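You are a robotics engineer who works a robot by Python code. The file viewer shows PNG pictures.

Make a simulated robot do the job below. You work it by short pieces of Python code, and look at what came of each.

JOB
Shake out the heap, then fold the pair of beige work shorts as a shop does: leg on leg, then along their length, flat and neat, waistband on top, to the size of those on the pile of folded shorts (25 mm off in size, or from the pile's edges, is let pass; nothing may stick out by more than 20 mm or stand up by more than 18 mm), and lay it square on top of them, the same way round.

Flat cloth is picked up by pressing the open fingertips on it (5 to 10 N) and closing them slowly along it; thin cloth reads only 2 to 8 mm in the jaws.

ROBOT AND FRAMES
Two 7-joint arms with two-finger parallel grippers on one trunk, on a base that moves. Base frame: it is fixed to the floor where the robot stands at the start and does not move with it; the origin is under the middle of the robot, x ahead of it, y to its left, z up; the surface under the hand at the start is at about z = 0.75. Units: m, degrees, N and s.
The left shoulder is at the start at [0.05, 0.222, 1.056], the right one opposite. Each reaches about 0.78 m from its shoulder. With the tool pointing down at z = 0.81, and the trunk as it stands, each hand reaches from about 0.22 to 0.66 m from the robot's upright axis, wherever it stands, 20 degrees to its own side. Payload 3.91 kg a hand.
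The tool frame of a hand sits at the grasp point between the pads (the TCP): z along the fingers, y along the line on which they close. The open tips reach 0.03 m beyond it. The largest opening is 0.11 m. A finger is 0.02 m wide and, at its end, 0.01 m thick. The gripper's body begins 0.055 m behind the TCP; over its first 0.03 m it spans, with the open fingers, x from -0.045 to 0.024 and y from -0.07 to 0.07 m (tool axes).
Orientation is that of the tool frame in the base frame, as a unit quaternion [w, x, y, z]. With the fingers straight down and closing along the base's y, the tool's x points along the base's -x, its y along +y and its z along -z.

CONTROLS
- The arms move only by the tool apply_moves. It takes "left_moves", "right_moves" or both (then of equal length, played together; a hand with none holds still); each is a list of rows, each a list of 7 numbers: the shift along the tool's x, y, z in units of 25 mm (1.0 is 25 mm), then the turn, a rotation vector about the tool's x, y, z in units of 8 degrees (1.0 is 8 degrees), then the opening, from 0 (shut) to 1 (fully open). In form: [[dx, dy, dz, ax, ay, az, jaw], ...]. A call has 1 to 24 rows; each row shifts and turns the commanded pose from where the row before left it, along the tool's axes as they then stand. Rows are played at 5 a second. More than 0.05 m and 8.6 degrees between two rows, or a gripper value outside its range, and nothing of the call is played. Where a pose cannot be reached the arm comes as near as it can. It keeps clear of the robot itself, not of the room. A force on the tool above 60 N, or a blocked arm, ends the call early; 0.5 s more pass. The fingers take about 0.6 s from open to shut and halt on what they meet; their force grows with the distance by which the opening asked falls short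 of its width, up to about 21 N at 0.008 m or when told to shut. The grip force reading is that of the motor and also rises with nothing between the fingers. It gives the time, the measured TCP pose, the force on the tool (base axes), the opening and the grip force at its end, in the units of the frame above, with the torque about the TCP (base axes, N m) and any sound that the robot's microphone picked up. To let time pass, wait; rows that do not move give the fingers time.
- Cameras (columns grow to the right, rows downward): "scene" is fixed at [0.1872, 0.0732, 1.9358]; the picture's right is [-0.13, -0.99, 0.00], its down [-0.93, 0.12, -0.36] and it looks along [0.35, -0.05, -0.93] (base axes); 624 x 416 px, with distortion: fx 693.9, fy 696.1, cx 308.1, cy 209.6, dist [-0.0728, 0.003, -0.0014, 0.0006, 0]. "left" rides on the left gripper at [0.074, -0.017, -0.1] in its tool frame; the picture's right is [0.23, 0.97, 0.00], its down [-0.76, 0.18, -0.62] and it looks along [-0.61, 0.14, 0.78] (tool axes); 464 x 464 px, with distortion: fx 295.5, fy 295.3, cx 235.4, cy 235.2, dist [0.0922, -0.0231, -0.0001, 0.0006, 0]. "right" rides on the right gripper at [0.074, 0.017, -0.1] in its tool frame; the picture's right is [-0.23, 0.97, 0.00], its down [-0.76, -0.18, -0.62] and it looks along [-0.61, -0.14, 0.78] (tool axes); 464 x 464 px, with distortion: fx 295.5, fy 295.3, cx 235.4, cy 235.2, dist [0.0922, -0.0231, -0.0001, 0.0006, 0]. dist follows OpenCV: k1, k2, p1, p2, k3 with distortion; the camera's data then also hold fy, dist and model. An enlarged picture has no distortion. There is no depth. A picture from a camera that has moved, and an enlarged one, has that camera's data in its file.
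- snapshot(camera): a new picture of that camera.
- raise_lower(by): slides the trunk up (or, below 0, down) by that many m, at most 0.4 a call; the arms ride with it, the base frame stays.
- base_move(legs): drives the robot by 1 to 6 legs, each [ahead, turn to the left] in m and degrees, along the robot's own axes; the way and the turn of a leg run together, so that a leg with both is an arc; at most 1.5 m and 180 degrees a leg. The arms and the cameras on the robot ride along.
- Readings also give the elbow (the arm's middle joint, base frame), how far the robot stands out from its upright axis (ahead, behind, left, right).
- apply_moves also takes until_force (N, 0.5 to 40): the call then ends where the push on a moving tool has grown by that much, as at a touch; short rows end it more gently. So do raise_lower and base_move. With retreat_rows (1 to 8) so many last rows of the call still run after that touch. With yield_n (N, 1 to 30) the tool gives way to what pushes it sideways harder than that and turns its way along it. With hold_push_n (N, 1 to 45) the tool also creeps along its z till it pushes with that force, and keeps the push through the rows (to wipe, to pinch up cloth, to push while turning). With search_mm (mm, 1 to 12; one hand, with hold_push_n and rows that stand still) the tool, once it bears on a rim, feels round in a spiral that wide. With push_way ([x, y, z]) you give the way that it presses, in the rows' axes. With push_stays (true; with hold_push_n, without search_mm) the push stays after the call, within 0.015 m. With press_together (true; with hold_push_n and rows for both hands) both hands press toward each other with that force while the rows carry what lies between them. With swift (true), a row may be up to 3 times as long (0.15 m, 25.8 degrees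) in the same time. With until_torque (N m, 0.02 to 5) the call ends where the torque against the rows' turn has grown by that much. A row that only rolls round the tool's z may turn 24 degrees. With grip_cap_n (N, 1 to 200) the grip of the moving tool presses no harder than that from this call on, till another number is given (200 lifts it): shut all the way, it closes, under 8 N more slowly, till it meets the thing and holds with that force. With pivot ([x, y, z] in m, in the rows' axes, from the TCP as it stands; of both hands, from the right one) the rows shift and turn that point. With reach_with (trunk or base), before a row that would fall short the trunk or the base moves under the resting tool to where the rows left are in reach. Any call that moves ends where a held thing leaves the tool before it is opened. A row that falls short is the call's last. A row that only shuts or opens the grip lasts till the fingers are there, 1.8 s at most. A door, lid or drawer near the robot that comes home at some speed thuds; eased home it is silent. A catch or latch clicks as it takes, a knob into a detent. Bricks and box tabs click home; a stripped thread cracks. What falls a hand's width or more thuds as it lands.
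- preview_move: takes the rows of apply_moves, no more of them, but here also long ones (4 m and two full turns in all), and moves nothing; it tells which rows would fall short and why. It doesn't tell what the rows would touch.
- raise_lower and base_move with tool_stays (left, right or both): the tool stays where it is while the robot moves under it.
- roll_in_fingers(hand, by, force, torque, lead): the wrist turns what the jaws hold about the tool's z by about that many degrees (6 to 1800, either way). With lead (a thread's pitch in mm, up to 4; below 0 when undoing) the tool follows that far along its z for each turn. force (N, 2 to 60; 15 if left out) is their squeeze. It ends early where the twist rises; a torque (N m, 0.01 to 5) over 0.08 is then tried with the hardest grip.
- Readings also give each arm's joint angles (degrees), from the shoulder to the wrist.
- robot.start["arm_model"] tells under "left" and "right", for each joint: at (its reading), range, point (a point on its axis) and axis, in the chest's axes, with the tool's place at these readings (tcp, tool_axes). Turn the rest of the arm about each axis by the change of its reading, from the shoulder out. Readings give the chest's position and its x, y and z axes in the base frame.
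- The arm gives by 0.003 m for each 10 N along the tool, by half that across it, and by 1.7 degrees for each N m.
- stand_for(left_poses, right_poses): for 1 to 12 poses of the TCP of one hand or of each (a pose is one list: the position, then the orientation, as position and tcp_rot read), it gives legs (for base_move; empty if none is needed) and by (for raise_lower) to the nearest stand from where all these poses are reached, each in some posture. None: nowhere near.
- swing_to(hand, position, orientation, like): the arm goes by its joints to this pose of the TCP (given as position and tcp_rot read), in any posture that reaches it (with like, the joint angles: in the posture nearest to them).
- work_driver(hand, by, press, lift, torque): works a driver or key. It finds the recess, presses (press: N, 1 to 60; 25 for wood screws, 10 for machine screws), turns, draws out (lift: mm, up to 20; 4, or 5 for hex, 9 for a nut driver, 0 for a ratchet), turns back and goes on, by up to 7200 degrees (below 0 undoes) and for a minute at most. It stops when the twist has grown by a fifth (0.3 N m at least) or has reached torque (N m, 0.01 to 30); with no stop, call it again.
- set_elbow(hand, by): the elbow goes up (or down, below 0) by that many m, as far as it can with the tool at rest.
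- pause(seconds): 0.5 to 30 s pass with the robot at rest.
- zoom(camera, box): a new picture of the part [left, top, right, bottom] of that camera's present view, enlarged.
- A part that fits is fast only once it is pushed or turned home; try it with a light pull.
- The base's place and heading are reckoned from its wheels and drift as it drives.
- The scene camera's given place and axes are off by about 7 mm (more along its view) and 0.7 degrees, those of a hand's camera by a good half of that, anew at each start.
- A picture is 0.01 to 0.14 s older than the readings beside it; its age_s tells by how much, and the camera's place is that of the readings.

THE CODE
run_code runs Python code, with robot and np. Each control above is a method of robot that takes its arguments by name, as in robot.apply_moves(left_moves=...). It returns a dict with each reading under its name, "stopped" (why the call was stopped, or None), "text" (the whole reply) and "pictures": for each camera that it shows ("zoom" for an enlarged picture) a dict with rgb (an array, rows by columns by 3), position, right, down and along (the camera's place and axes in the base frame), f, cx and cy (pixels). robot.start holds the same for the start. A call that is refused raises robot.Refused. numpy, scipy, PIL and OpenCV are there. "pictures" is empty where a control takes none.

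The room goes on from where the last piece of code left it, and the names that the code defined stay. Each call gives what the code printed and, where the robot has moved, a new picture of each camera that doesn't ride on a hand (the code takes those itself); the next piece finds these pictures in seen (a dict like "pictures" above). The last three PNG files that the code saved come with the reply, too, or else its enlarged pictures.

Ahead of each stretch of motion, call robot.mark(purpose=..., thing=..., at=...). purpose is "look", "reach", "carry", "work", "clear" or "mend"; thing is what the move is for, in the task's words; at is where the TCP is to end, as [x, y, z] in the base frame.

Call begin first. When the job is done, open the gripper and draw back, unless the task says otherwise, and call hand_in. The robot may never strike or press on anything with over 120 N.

Request:
begin()

```text
The code runs in /workdir/runs/start0.
clock: 0.0
left_position: [0.3125, 0.1369, 1.0028]
left_tcp_rot: [0.0, -0.001, 1.0, -0.001]
left_contact_force: [0.0, 0.0, 0.0]
left_moment: [0.0, 0.0, 0.0]
left_grip_width: 0.1099
left_gripper_force: 0.1
left_joint angles: [112.7, 44.5, -84.8, 124.6, -64.4, 97.7, -97.3]
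left_elbow: [0.258, 0.417, 1.145]
right_position: [0.3678, -0.1653, 1.0529]
right_tcp_rot: [-0.001, 0.0, 1.0, -0.001]
right_contact_force: [0.0, 0.0, 0.0]
right_moment: [0.0, 0.0, 0.0]
right_grip_width: 0.1099
right_gripper_force: 0.0
right_joint angles: [128.0, 44.0, -99.3, 108.9, -58.8, 97.9, -115.1]
right_elbow: [0.232, -0.415, 1.194]
trunk travel left (down, up): [-0.298, 0.184]
robot x, y, heading: [0.0022, 0.0062, 0.0]
stands out: [0.41, 0.29, 0.48, 0.48]
chest position: [-0.0, 0.0, 1.0563]
chest axes: [[1.0, 0.0, 0.0], [0.0, 1.0, 0.0], [0.0, 0.0, 1.0]]
at 0 s; pictures: scene
```

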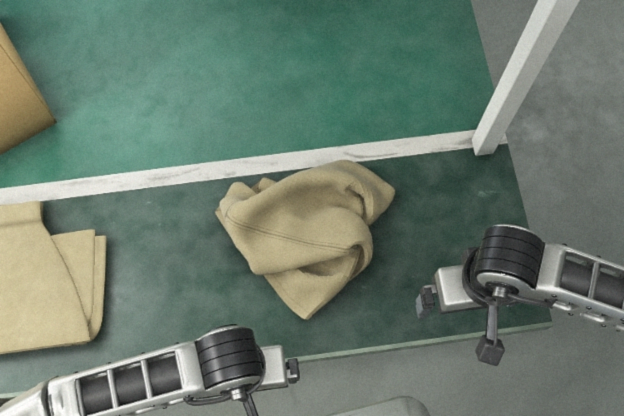

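```python
import numpy as np, cv2
from PIL import Image
print(robot.start.keys())
print(robot.start['text'] if 'text' in robot.start else '')
for k,v in robot.start['pictures'].items():
    print(k,{a:(b if a!='rgb' else b.shape) for a,b in v.items()})
print(robot.start['arm_model'])
pics={}
for c in ['scene','left','right']:
    r=robot.snapshot(camera=c)
    p=r['pictures'][c]; pics[c]=p
    print(c,{a:(b if a!='rgb' else b.shape) for a,b in p.items()})
    im=Image.fromarray(p['rgb']); im=im.resize((im.width*2,im.height*2),Image.LANCZOS); im.save(f'{c}.png')
```

```text
dict_keys(['stopped', 'text', 'clock', 'left_position', 'left_tcp_rot', 'left_contact_force', 'left_moment', 'left_grip_width', 'left_gripper_force', 'left_joint angles', 'left_elbow', 'right_position', 'right_tcp_rot', 'right_contact_force', 'right_moment', 'right_grip_width', 'right_gripper_force', 'right_joint angles', 'right_elbow', 'trunk travel left (down, up)', 'robot x, y, heading', 'stands out', 'chest position', 'chest axes', 'pictures', 'arm_model'])
clock: 0.0
left_position: [0.3125, 0.1369, 1.0028]
left_tcp_rot: [0.0, -0.001, 1.0, -0.001]
left_contact_force: [0.0, 0.0, 0.0]
left_moment: [0.0, 0.0, 0.0]
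left_grip_width: 0.1099
left_gripper_force: 0.1
left_joint angles: [112.7, 44.5, -84.8, 124.6, -64.4, 97.7, -97.3]
left_elbow: [0.258, 0.417, 1.145]
right_position: [0.3678, -0.1653, 1.0529]
right_tcp_rot: [-0.001, 0.0, 1.0, -0.001]
right_contact_force: [0.0, 0.0, 0.0]
right_moment: [0.0, 0.0, 0.0]
right_grip_width: 0.1099
right_gripper_force: 0.0
right_joint angles: [128.0, 44.0, -99.3, 108.9, -58.8, 97.9, -115.1]
right_elbow: [0.232, -0.415, 1.194]
trunk travel left (down, up): [-0.298, 0.184]
robot x, y, heading: [0.0022, 0.0062, 0.0]
stands out: [0.41, 0.29, 0.48, 0.48]
chest position: [-0.0, 0.0, 1.0563]
chest axes: [[1.0, 0.0, 0.0], [0.0, 1.0, 0.0], [0.0, 0.0, 1.0]]
scene {'position': array([0.1872, 0.0732, 1.9358]), 'right': array([-0.1332, -0.9911,  0.    ]), 'down': array([-0.926 ,  0.1245, -0.3565]), 'along': array([ 0.3533, -0.0475, -0.9343]), 'f': 693.9, 'cx': 308.1, 'cy': 209.6, 'fy': 696.1, 'dist': array([-0.0728,  0.003 , -0.0014,  0.0006,  0.    ]), 'model': 'radial', 'age_s': 0.044, 'rgb': (416, 624, 3)}
right {'position': array([ 0.2941, -0.1482,  1.1532]), 'right': array([ 0.2269,  0.974 , -0.0033]), 'down': array([ 0.7628, -0.1755,  0.6225]), 'along': array([ 0.6056, -0.1437, -0.7827]), 'f': 295.5, 'cx': 235.4, 'cy': 235.2, 'fy': 295.3, 'dist': array([ 0.0922, -0.0231, -0.0001,  0.0006,  0.    ]), 'model': 'radial', 'age_s': 0.023, 'rgb': (464, 464, 3)}
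left {'position': array([0.2376, 0.1193, 1.1024]), 'right': array([-0.2292,  0.9734, -0.002 ]), 'down': array([0.7614, 0.1806, 0.6226]), 'along': array([ 0.6064,  0.1411, -0.7825]), 'f': 295.5, 'cx': 235.4, 'cy': 235.2, 'fy': 295.3, 'dist': array([ 0.0922, -0.0231, -0.0001,  0.0006,  0.    ]), 'model': 'radial', 'age_s': 0.055, 'rgb': (464, 464, 3)}
{'left': {'at': [112.74, 44.52, -84.76, 124.59, -64.43, 97.68, -97.34], 'range': [[-66.0, 170.0], [-23.0, 147.0], [-147.0, 147.0], [2.0, 144.0], [-164.0, 164.0], [-115.0, 115.0], [-172.0, 172.0]], 'point': [[0.05, 0.1578, 0.0], [0.05, 0.2222, 0.0], [0.1087, 0.2848, 0.0246], [0.2579, 0.4167, 0.0891], [0.2874, 0.3296, 0.1101], [0.3124, 0.1372, 0.1366], [0.3124, 0.1371, 0.0816]], 'axis': [[0.0, -1.0, 0.0], [-0.3866, 0.0, 0.9222], [-0.6576, -0.7011, -0.2757], [0.4441, -0.0651, -0.8936], [-0.1277, 0.9826, -0.1351], [0.9917, 0.1289, 0.0003], [-0.0005, 0.0014, 1.0]], 'slides': [False, False, False, False, False, False, False], 'tcp': [0.3125, 0.1369, -0.0534], 'tool_axes': [[-1.0, -0.0011, -0.0005], [-0.0011, 1.0, -0.0014], [0.0005, -0.0014, -1.0]]}, 'right': {'at': [127.97, 43.96, -99.35, 108.89, -58.75, 97.86, -115.15], 'range': [[-66.0, 170.0], [-23.0, 147.0], [-147.0, 147.0], [2.0, 144.0], [-164.0, 164.0], [-115.0, 115.0], [-172.0, 172.0]], 'point': [[0.05, -0.1578, 0.0], [0.05, -0.2222, 0.0], [0.1007, -0.2842, 0.0395], [0.2317, -0.4146, 0.1377], [0.2854, -0.3405, 0.1603], [0.368, -0.1649, 0.1866], [0.3679, -0.165, 0.1316]], 'axis': [[0.0, -1.0, 0.0], [0.6153, 0.0, -0.7883], [0.5674, -0.6942, 0.4429], [-0.5183, 0.1169, 0.8472], [0.4217, 0.8967, 0.1342], [-0.9049, 0.4256, 0.0], [-0.0011, -0.0023, -1.0]], 'slides': [False, False, False, False, False, False, False], 'tcp': [0.3678, -0.1653, -0.0034], 'tool_axes': [[-1.0, 0.0008, 0.0011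], [0.0008, 1.0, -0.0023], [-0.0011, -0.0023, -1.0]]}}
scene {'position': array([0.1872, 0.0732, 1.9358]), 'right': array([-0.1332, -0.9911,  0.    ]), 'down': array([-0.926 ,  0.1245, -0.3565]), 'along': array([ 0.3533, -0.0475, -0.9343]), 'f': 693.9, 'cx': 308.1, 'cy': 209.6, 'fy': 696.1, 'dist': array([-0.0728,  0.003 , -0.0014,  0.0006,  0.    ]), 'model': 'radial', 'age_s': 0.044, 'rgb': (416, 624, 3)}
left {'position': array([0.2376, 0.1193, 1.1024]), 'right': array([-0.2292,  0.9734, -0.002 ]), 'down': array([0.7614, 0.1806, 0.6226]), 'along': array([ 0.6064,  0.1411, -0.7825]), 'f': 295.5, 'cx': 235.4, 'cy': 235.2, 'fy': 295.3, 'dist': array([ 0.0922, -0.0231, -0.0001,  0.0006,  0.    ]), 'model': 'radial', 'age_s': 0.055, 'rgb': (464, 464, 3)}
right {'position': array([ 0.2941, -0.1482,  1.1532]), 'right': array([ 0.2269,  0.974 , -0.0033]), 'down': array([ 0.7628, -0.1755,  0.6225]), 'along': array([ 0.6056, -0.1437, -0.7827]), 'f': 295.5, 'cx': 235.4, 'cy': 235.2, 'fy': 295.3, 'dist': array([ 0.0922, -0.0231, -0.0001,  0.0006,  0.    ]), 'model': 'radial', 'age_s': 0.023, 'rgb': (464, 464, 3)}
at 0 s; pictures: scene.png, left.png, right.png
```

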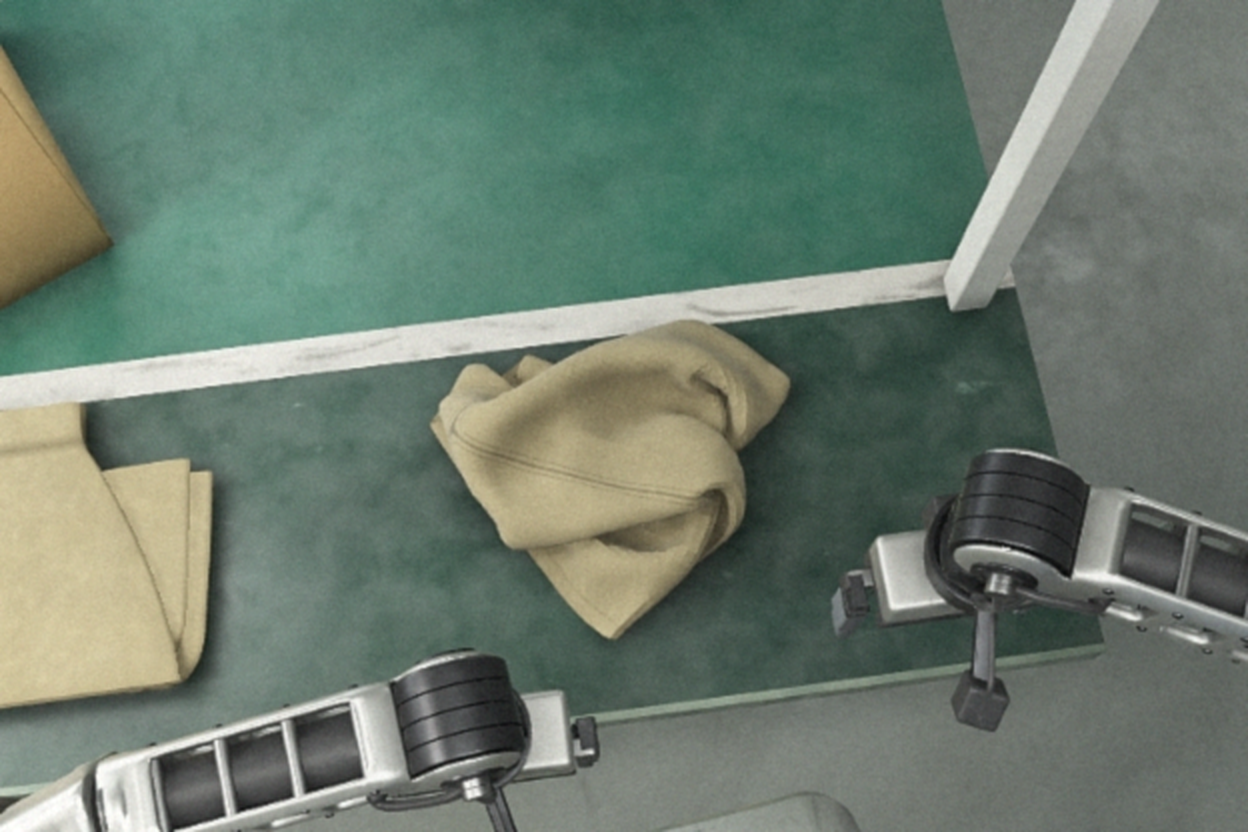

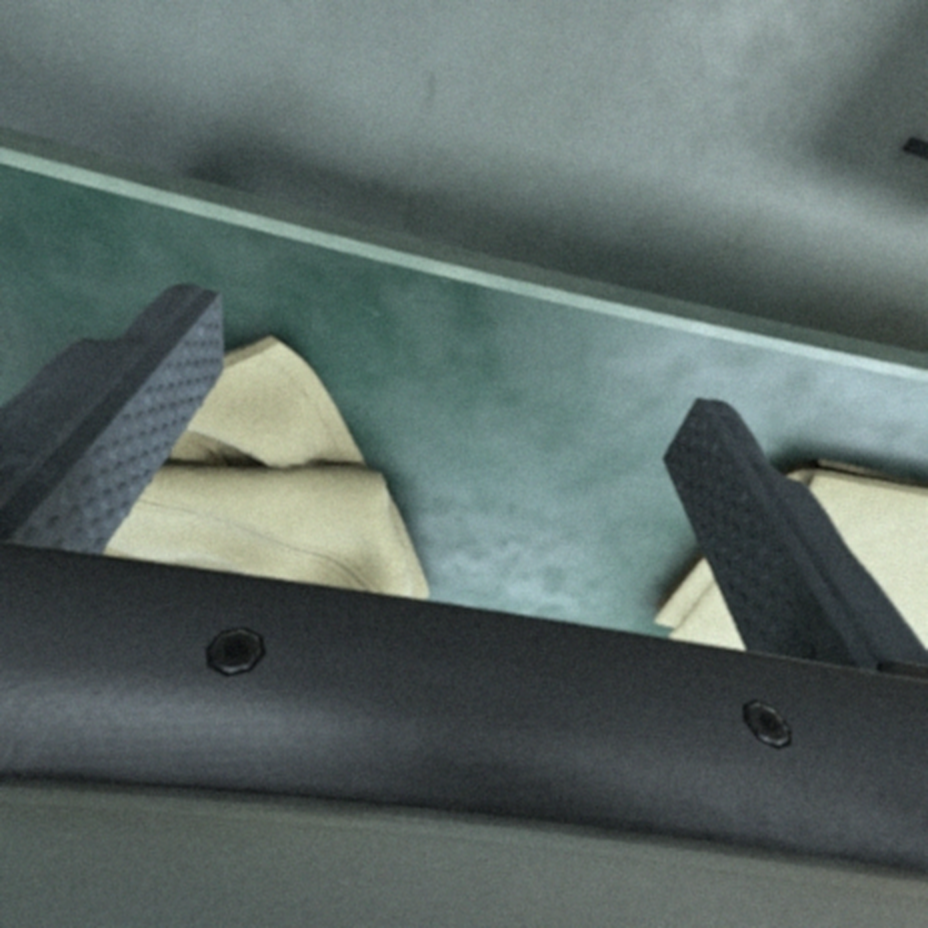

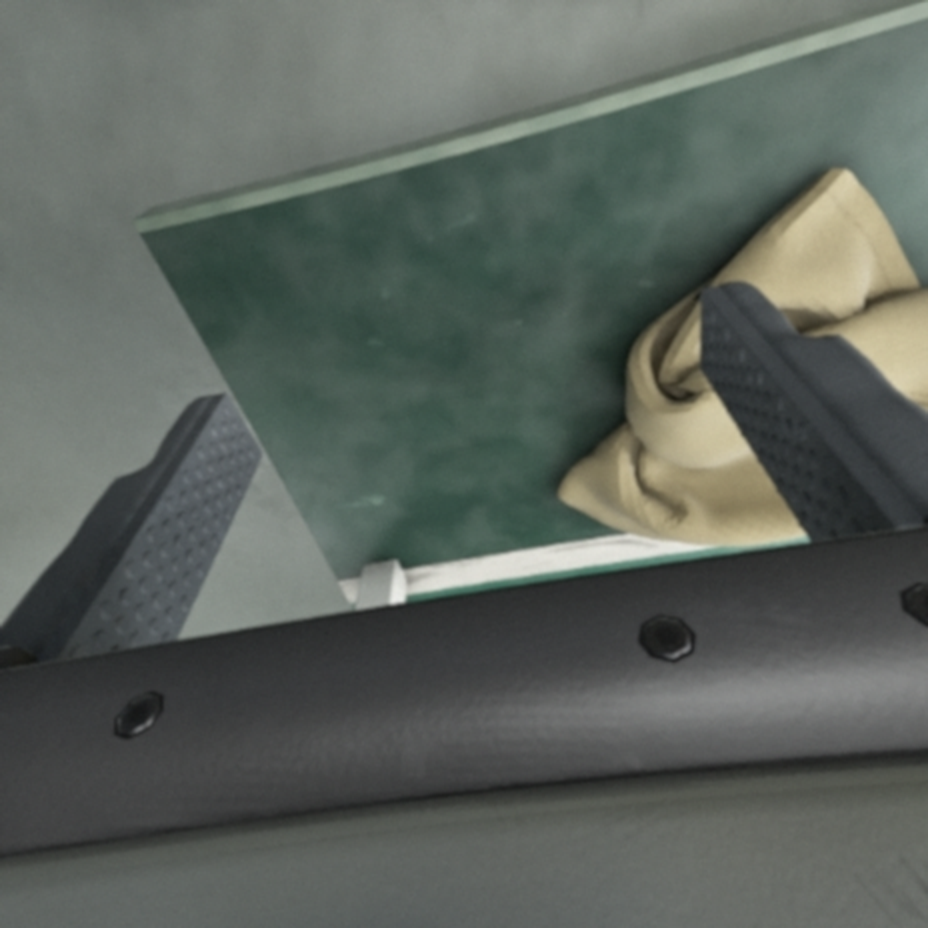

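```python
from scipy.spatial.transform import Rotation as R
def K(p):
    return np.array([[p['f'],0,p['cx']],[0,p.get('fy',p['f']),p['cy']],[0,0,1.]])
def D(p):
    return np.array(p.get('dist',np.zeros(5)),float) if p.get('dist') is not None else np.zeros(5)
def Rm(p):
    return np.array([p['right'],p['down'],p['along']])
def proj(p,P):
    P=np.atleast_2d(np.array(P,float))
    c=(P-p['position'])@Rm(p).T
    x=c[:,0]/c[:,2]; y=c[:,1]/c[:,2]
    k1,k2,p1,p2,k3=D(p); r2=x*x+y*y
    f=1+k1*r2+k2*r2**2+k3*r2**3
    xd=x*f+2*p1*x*y+p2*(r2+2*x*x); yd=y*f+p1*(r2+2*y*y)+2*p2*x*y
    uv=np.stack([xd*p['f']+p['cx'],yd*p.get('fy',p['f'])+p['cy']],1)
    uv[(c[:,2]<=0.005)|(r2>2.0)]=-1e4
    return uv
def ray(p,uv):
    n=cv2.undistortPoints(np.array(uv,float).reshape(-1,1,2),K(p),D(p)).reshape(-1,2)
    d=np.c_[n,np.ones(len(n))]@Rm(p)
    return d/np.linalg.norm(d,axis=1,keepdims=True)
def onz(p,uv,z=0.75):
    d=ray(p,uv); t=(z-p['position'][2])/d[:,2]
    return p['position']+d*t[:,None]
def tri(obs):
    A=np.zeros((3,3));b=np.zeros(3)
    for p,uv in obs:
        d=ray(p,uv)[0];M=np.eye(3)-np.outer(d,d);A+=M;b+=M@p['position']
    X=np.linalg.solve(A,b)
    return X,[np.round(proj(p,X)[0]-uv,1) for p,uv in obs]
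def ortho(p,x0=0.25,x1=1.1,y0=-0.6,y1=0.7,z=0.75,s=1000,grid=0.05,name=None):
    xs=np.arange(x1,x0,-1/s); ys=np.arange(y1,y0,-1/s)
    Y,X=np.meshgrid(ys,xs)
    uv=proj(p,np.c_[X.ravel(),Y.ravel(),np.full(X.size,z)]).astype(np.float32)
    im=cv2.remap(p['rgb'],uv[:,0].reshape(X.shape),uv[:,1].reshape(X.shape),cv2.INTER_CUBIC)
    im=np.ascontiguousarray(im)
    if grid:
        o=im.copy()
        for x in np.arange(np.ceil(x0/grid)*grid,x1,grid):
            r=int(round((x1-x)*s)); cv2.line(o,(0,r),(im.shape[1],r),(255,255,255),1)
        for y in np.arange(np.ceil(y0/grid)*grid,y1,grid):
            c=int(round((y1-y)*s)); cv2.line(o,(c,0),(c,im.shape[0]),(255,255,255),1)
        im=cv2.addWeighted(im,0.8,o,0.2,0)
        for x in np.arange(np.ceil(x0/grid)*grid,x1,grid):
            r=int(round((x1-x)*s)); cv2.putText(im,f'{x:.2f}',(2,r+4),0,0.4,(255,255,0),1)
        for y in np.arange(np.ceil(y0/grid)*grid,y1,grid):
            c=int(round((y1-y)*s)); cv2.putText(im,f'{y:.2f}',(c-16,12),0,0.36,(255,255,0),1)
    if name: Image.fromarray(im).save(name)
    return im
ortho(pics['scene'],name='o.png')
z1=robot.zoom(camera='scene',box=[200,140,420,340])['pictures']['zoom']
print({a:(b if a!='rgb' else b.shape) for a,b in z1.items()})
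z2=robot.zoom(camera='scene',box=[0,180,190,370])['pictures']['zoom']
for n,z in [('z1.png',z1),('z2.png',z2)]:
    im=Image.fromarray(z['rgb']); im.resize((im.width*2,im.height*2),Image.LANCZOS).save(n)
```

```text
{'position': array([0.1872, 0.0732, 1.9358]), 'right': array([-0.1332, -0.9911,  0.    ]), 'down': array([-0.926 ,  0.1245, -0.3565]), 'along': array([ 0.3533, -0.0475, -0.9343]), 'f': 1434.2, 'cx': 308.1, 'cy': 143.6, 'age_s': 0.044, 'rgb': (414, 624, 3)}
at 0 s; pictures: o.png, z1.png, z2.png
```

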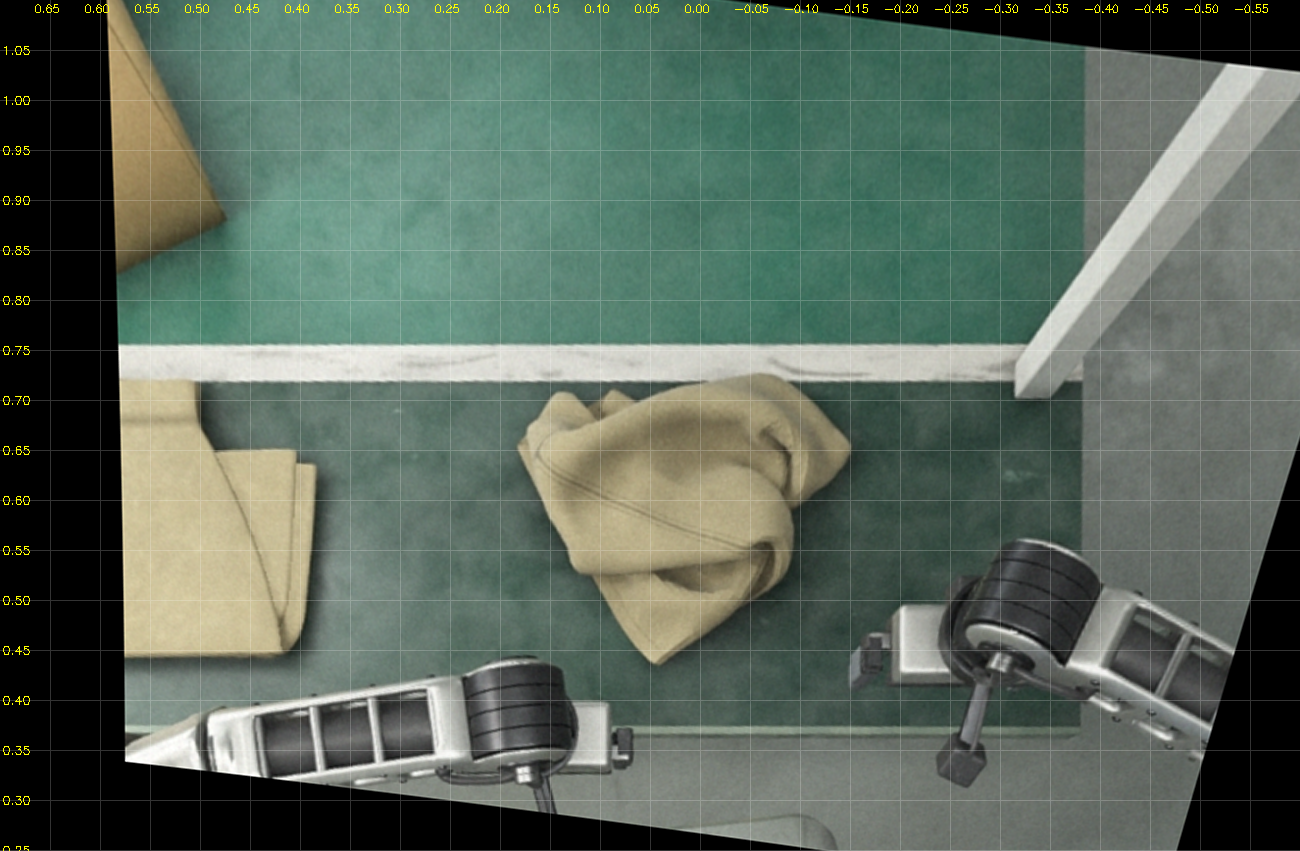

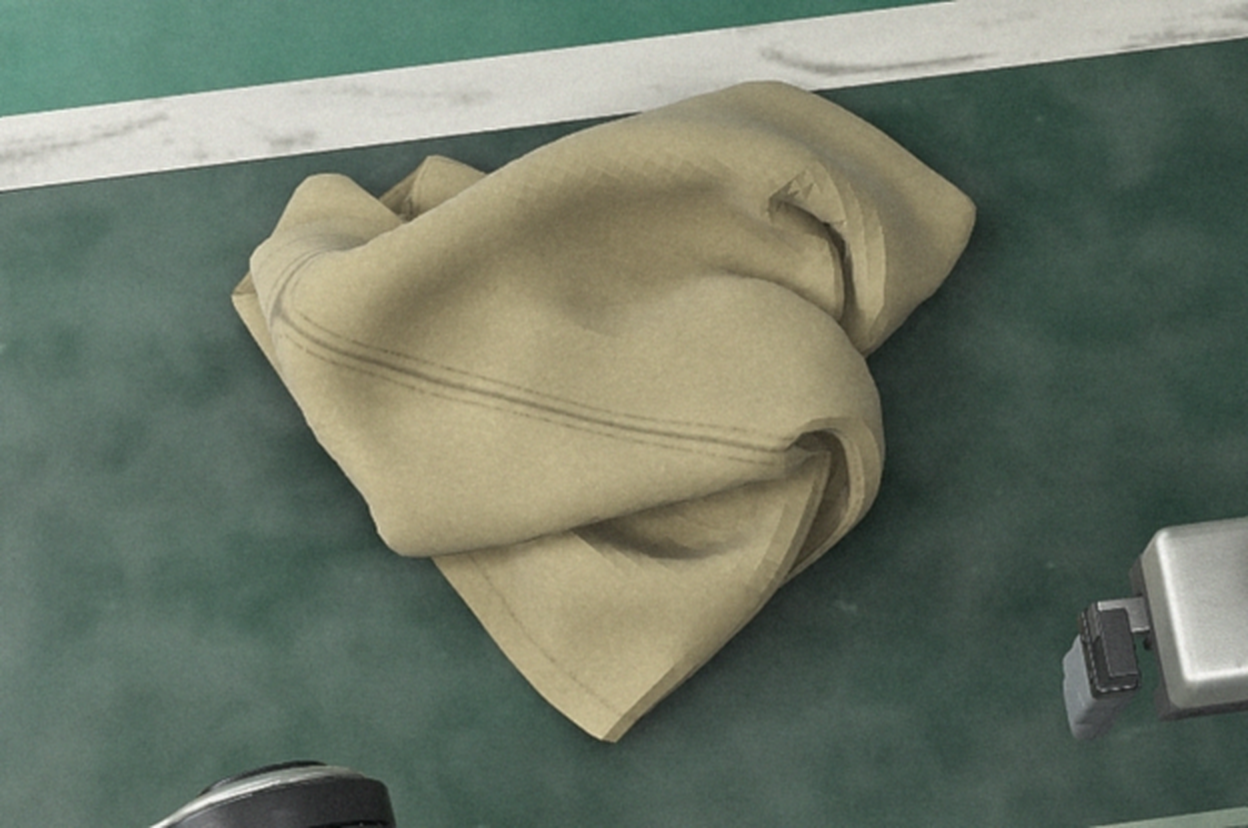

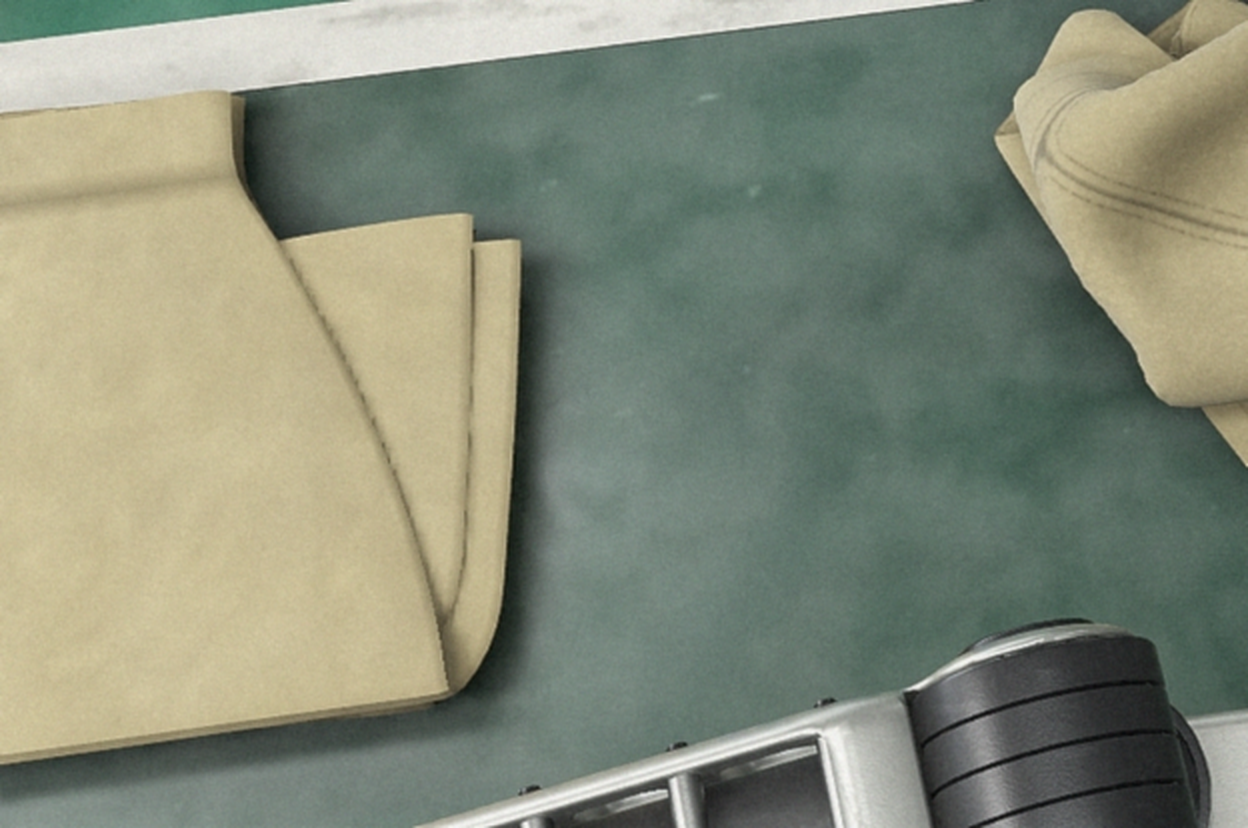

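```python
a=ortho(pics['left'],x0=0.2,x1=0.9,y0=-0.5,y1=0.9,s=900)
b=ortho(pics['right'],x0=0.2,x1=0.9,y0=-0.5,y1=0.9,s=900)
Image.fromarray(np.vstack([a,b])).save('o.png')
def zoom(cam,box,name=None,sc=2):
    z=robot.zoom(camera=cam,box=box)['pictures']['zoom']
    if name:
        im=Image.fromarray(z['rgb']); im.resize((im.width*sc,im.height*sc),Image.LANCZOS).save(name)
    return z
z3=zoom('right',[150,230,290,320],'z1.png')
z4=zoom('scene',[420,90,570,190],'z2.png')
```

```text
at 0 s; pictures: o.png, z1.png, z2.png
```

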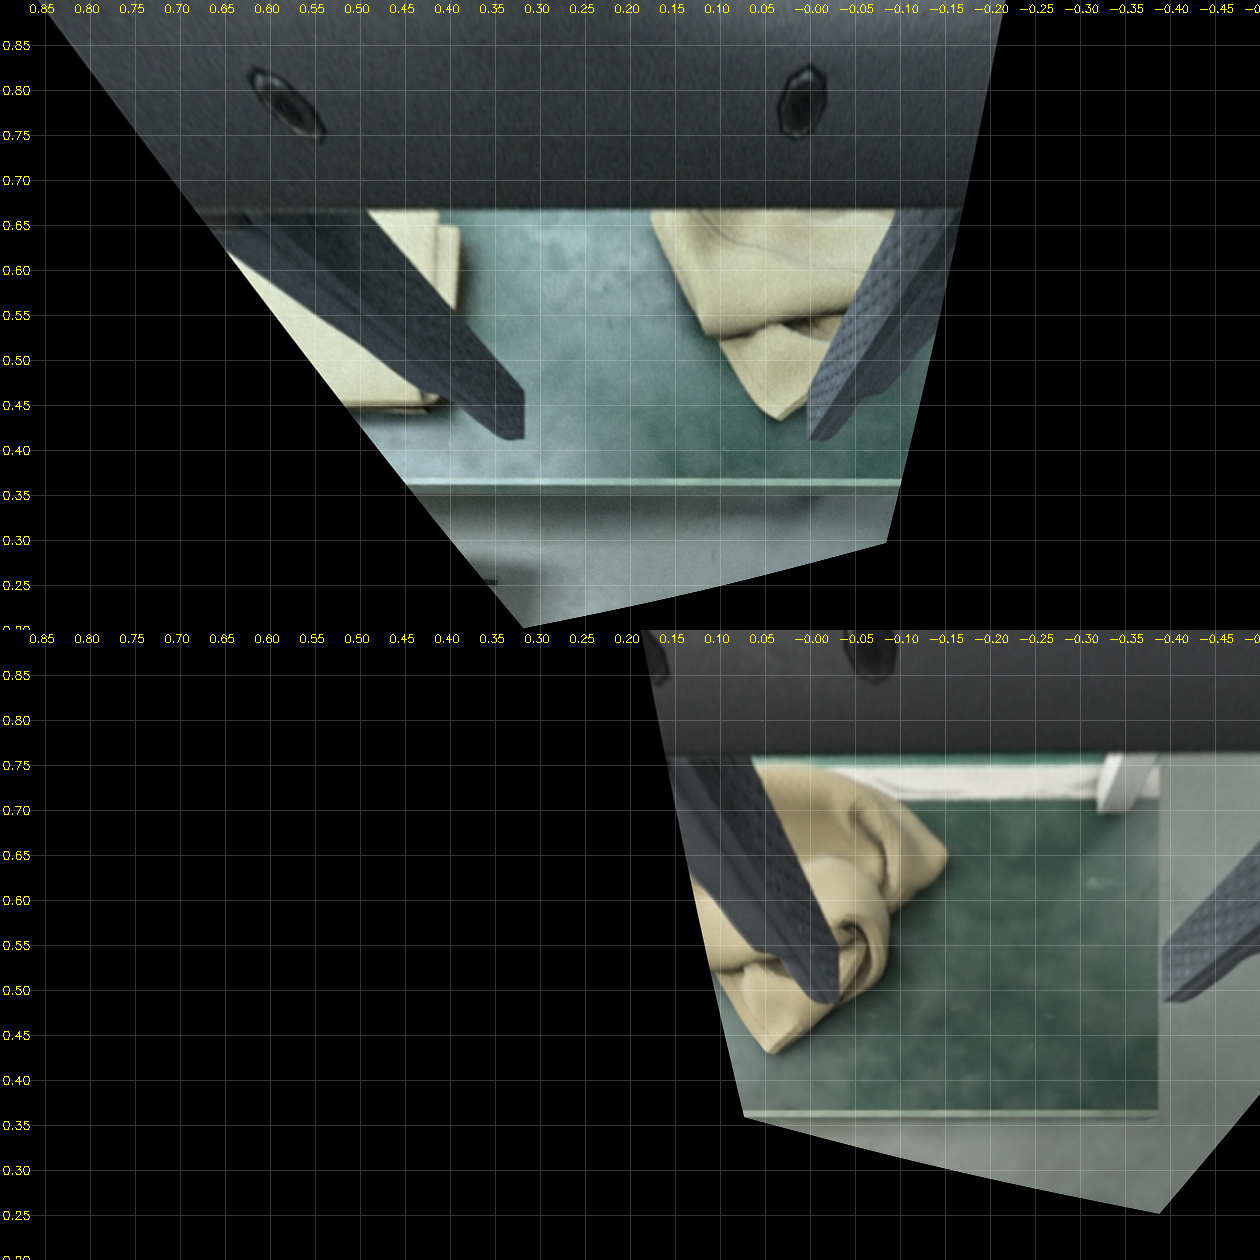

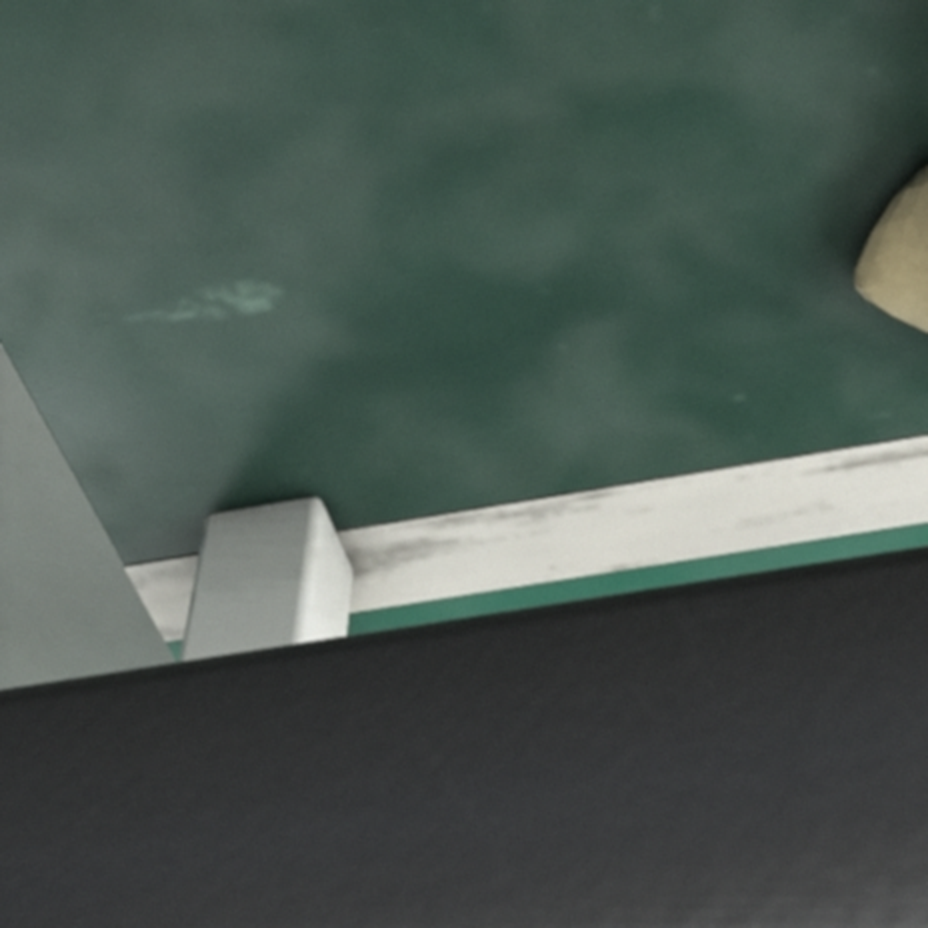

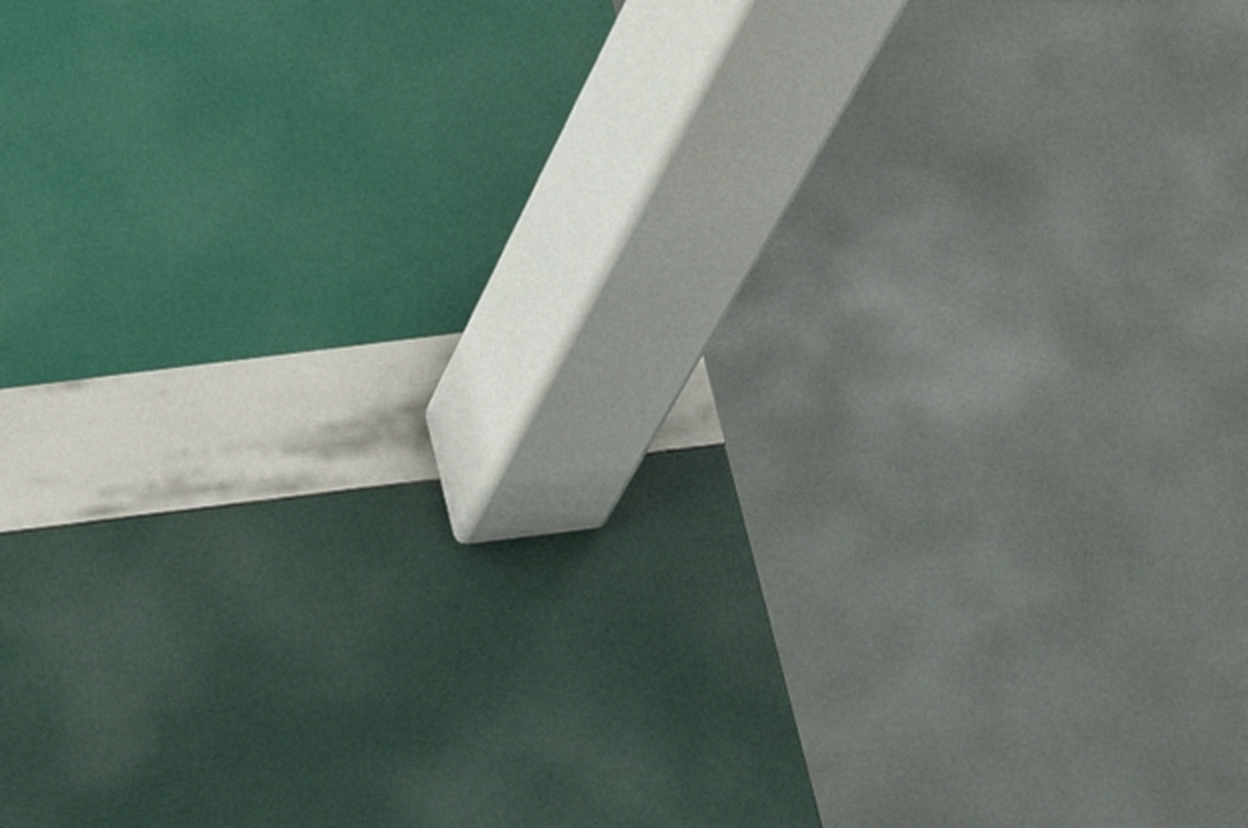

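```python
za=zoom('scene',[205,165,309,235],'z1.png')
zb=zoom('scene',[300,150,404,235],'z2.png')
zc=zoom('scene',[250,235,385,325],'z3.png')
```

```text
at 0 s; pictures: z1.png, z2.png, z3.png
```

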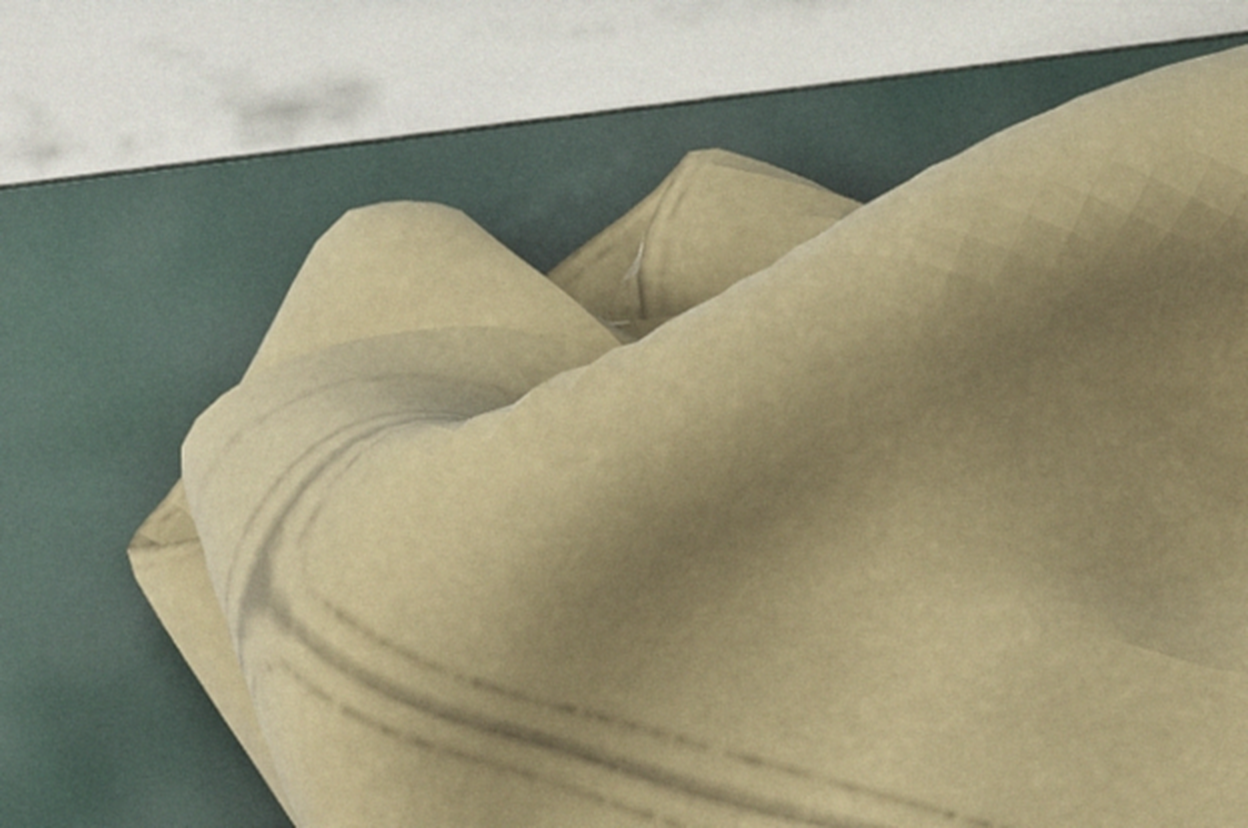

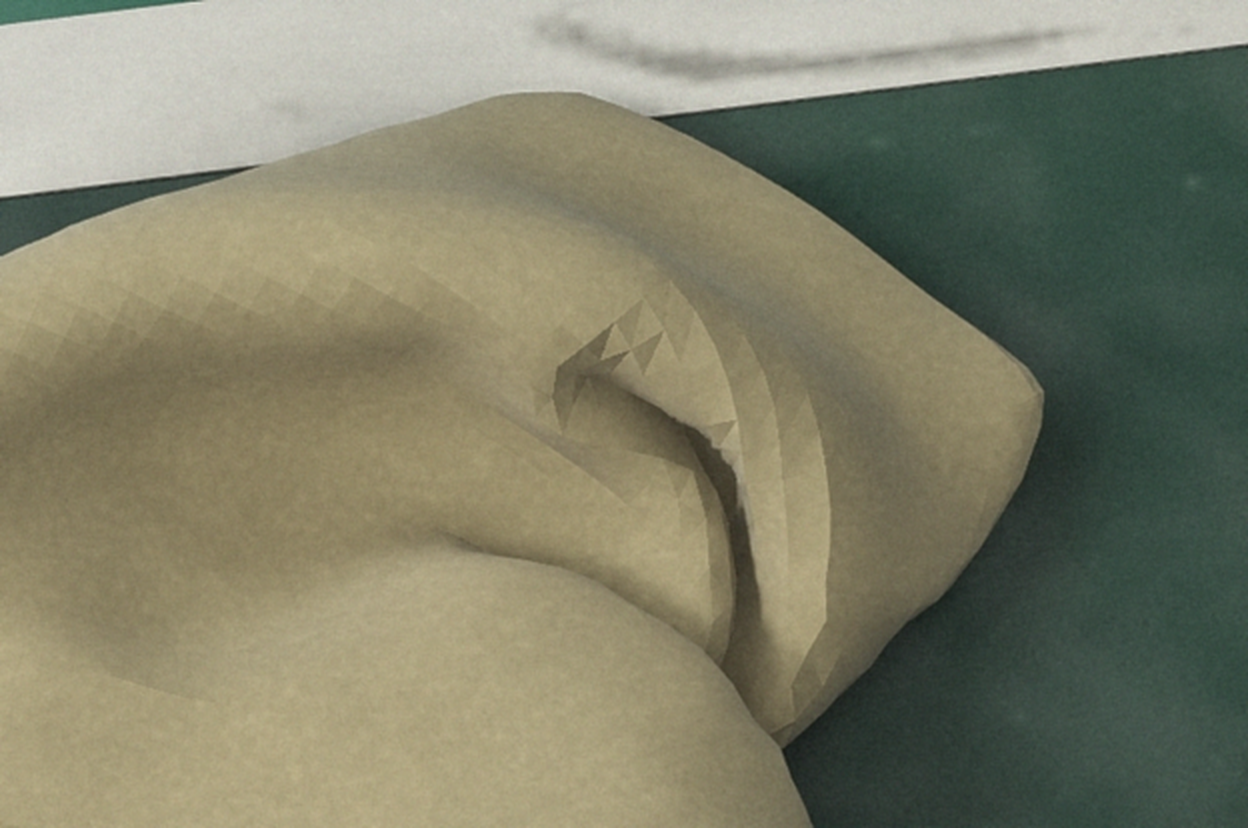

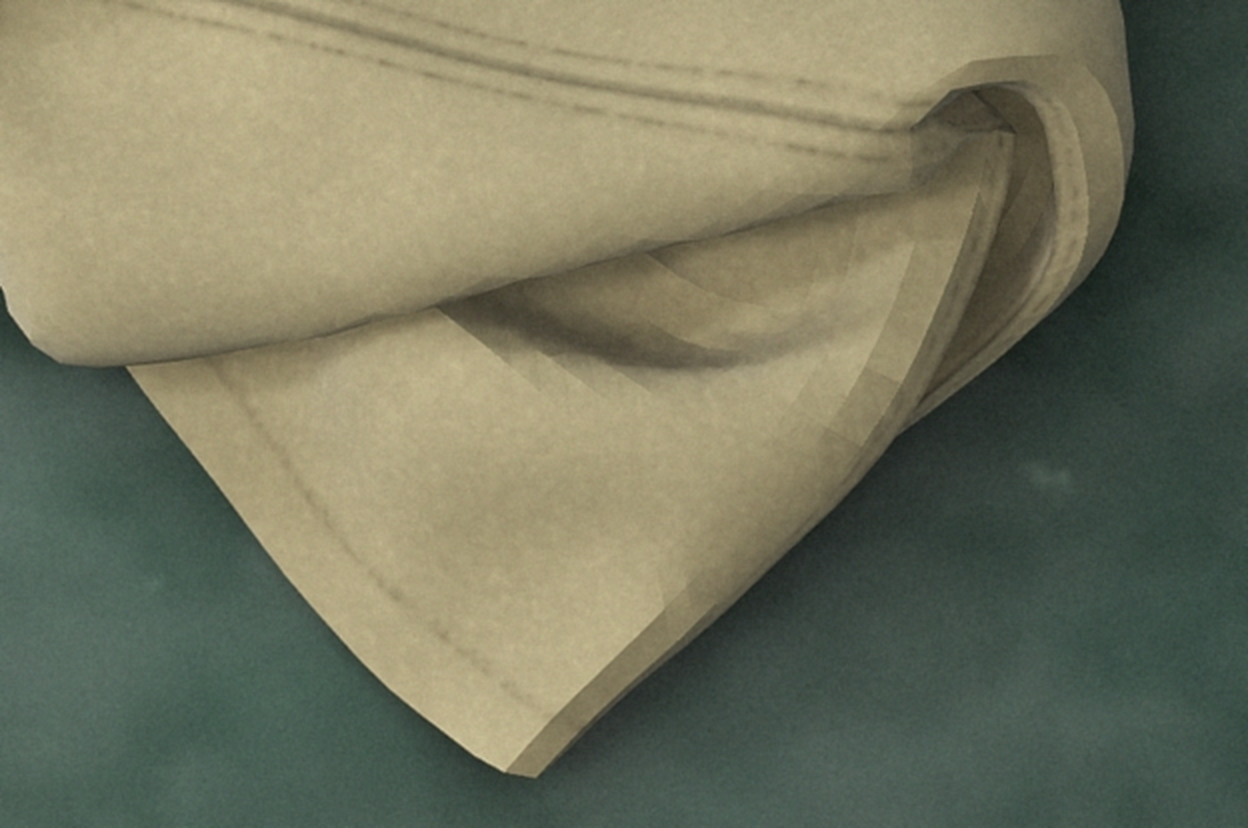

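```python
za=zoom('scene',[270,330,450,416],'z1.png')
zb=zoom('left',[0,0,464,230])
im=zb['rgb'].astype(float); im=np.clip((im-im.mean())*2+128,0,255).astype(np.uint8)
Image.fromarray(im).resize((928,928)).save('z2.png')
zc=zoom('left',[364,0,464,150],'z3.png')
print(robot.stand_for(left_poses=[[0.66,0.14,0.80,0,0,1,0]]))
print(robot.stand_for(left_poses=[[0.85,0.24,0.78,0,0,1,0]],right_poses=[[0.85,-0.24,0.78,0,0,1,0]]))
```

```text
{'stopped': None, 'text': 'legs: [[0.0, -26.6], [0.1677, 0.0], [0.0, 26.6]]\nby: 0.0', 'legs': [[0.0, -26.6], [0.1677, 0.0], [0.0, 26.6]], 'by': 0.0, 'pictures': {}}
{'stopped': None, 'text': 'legs: None\nby: None', 'legs': None, 'by': None, 'pictures': {}}
at 0 s; pictures: scene, z1.png, z2.png, z3.png
```

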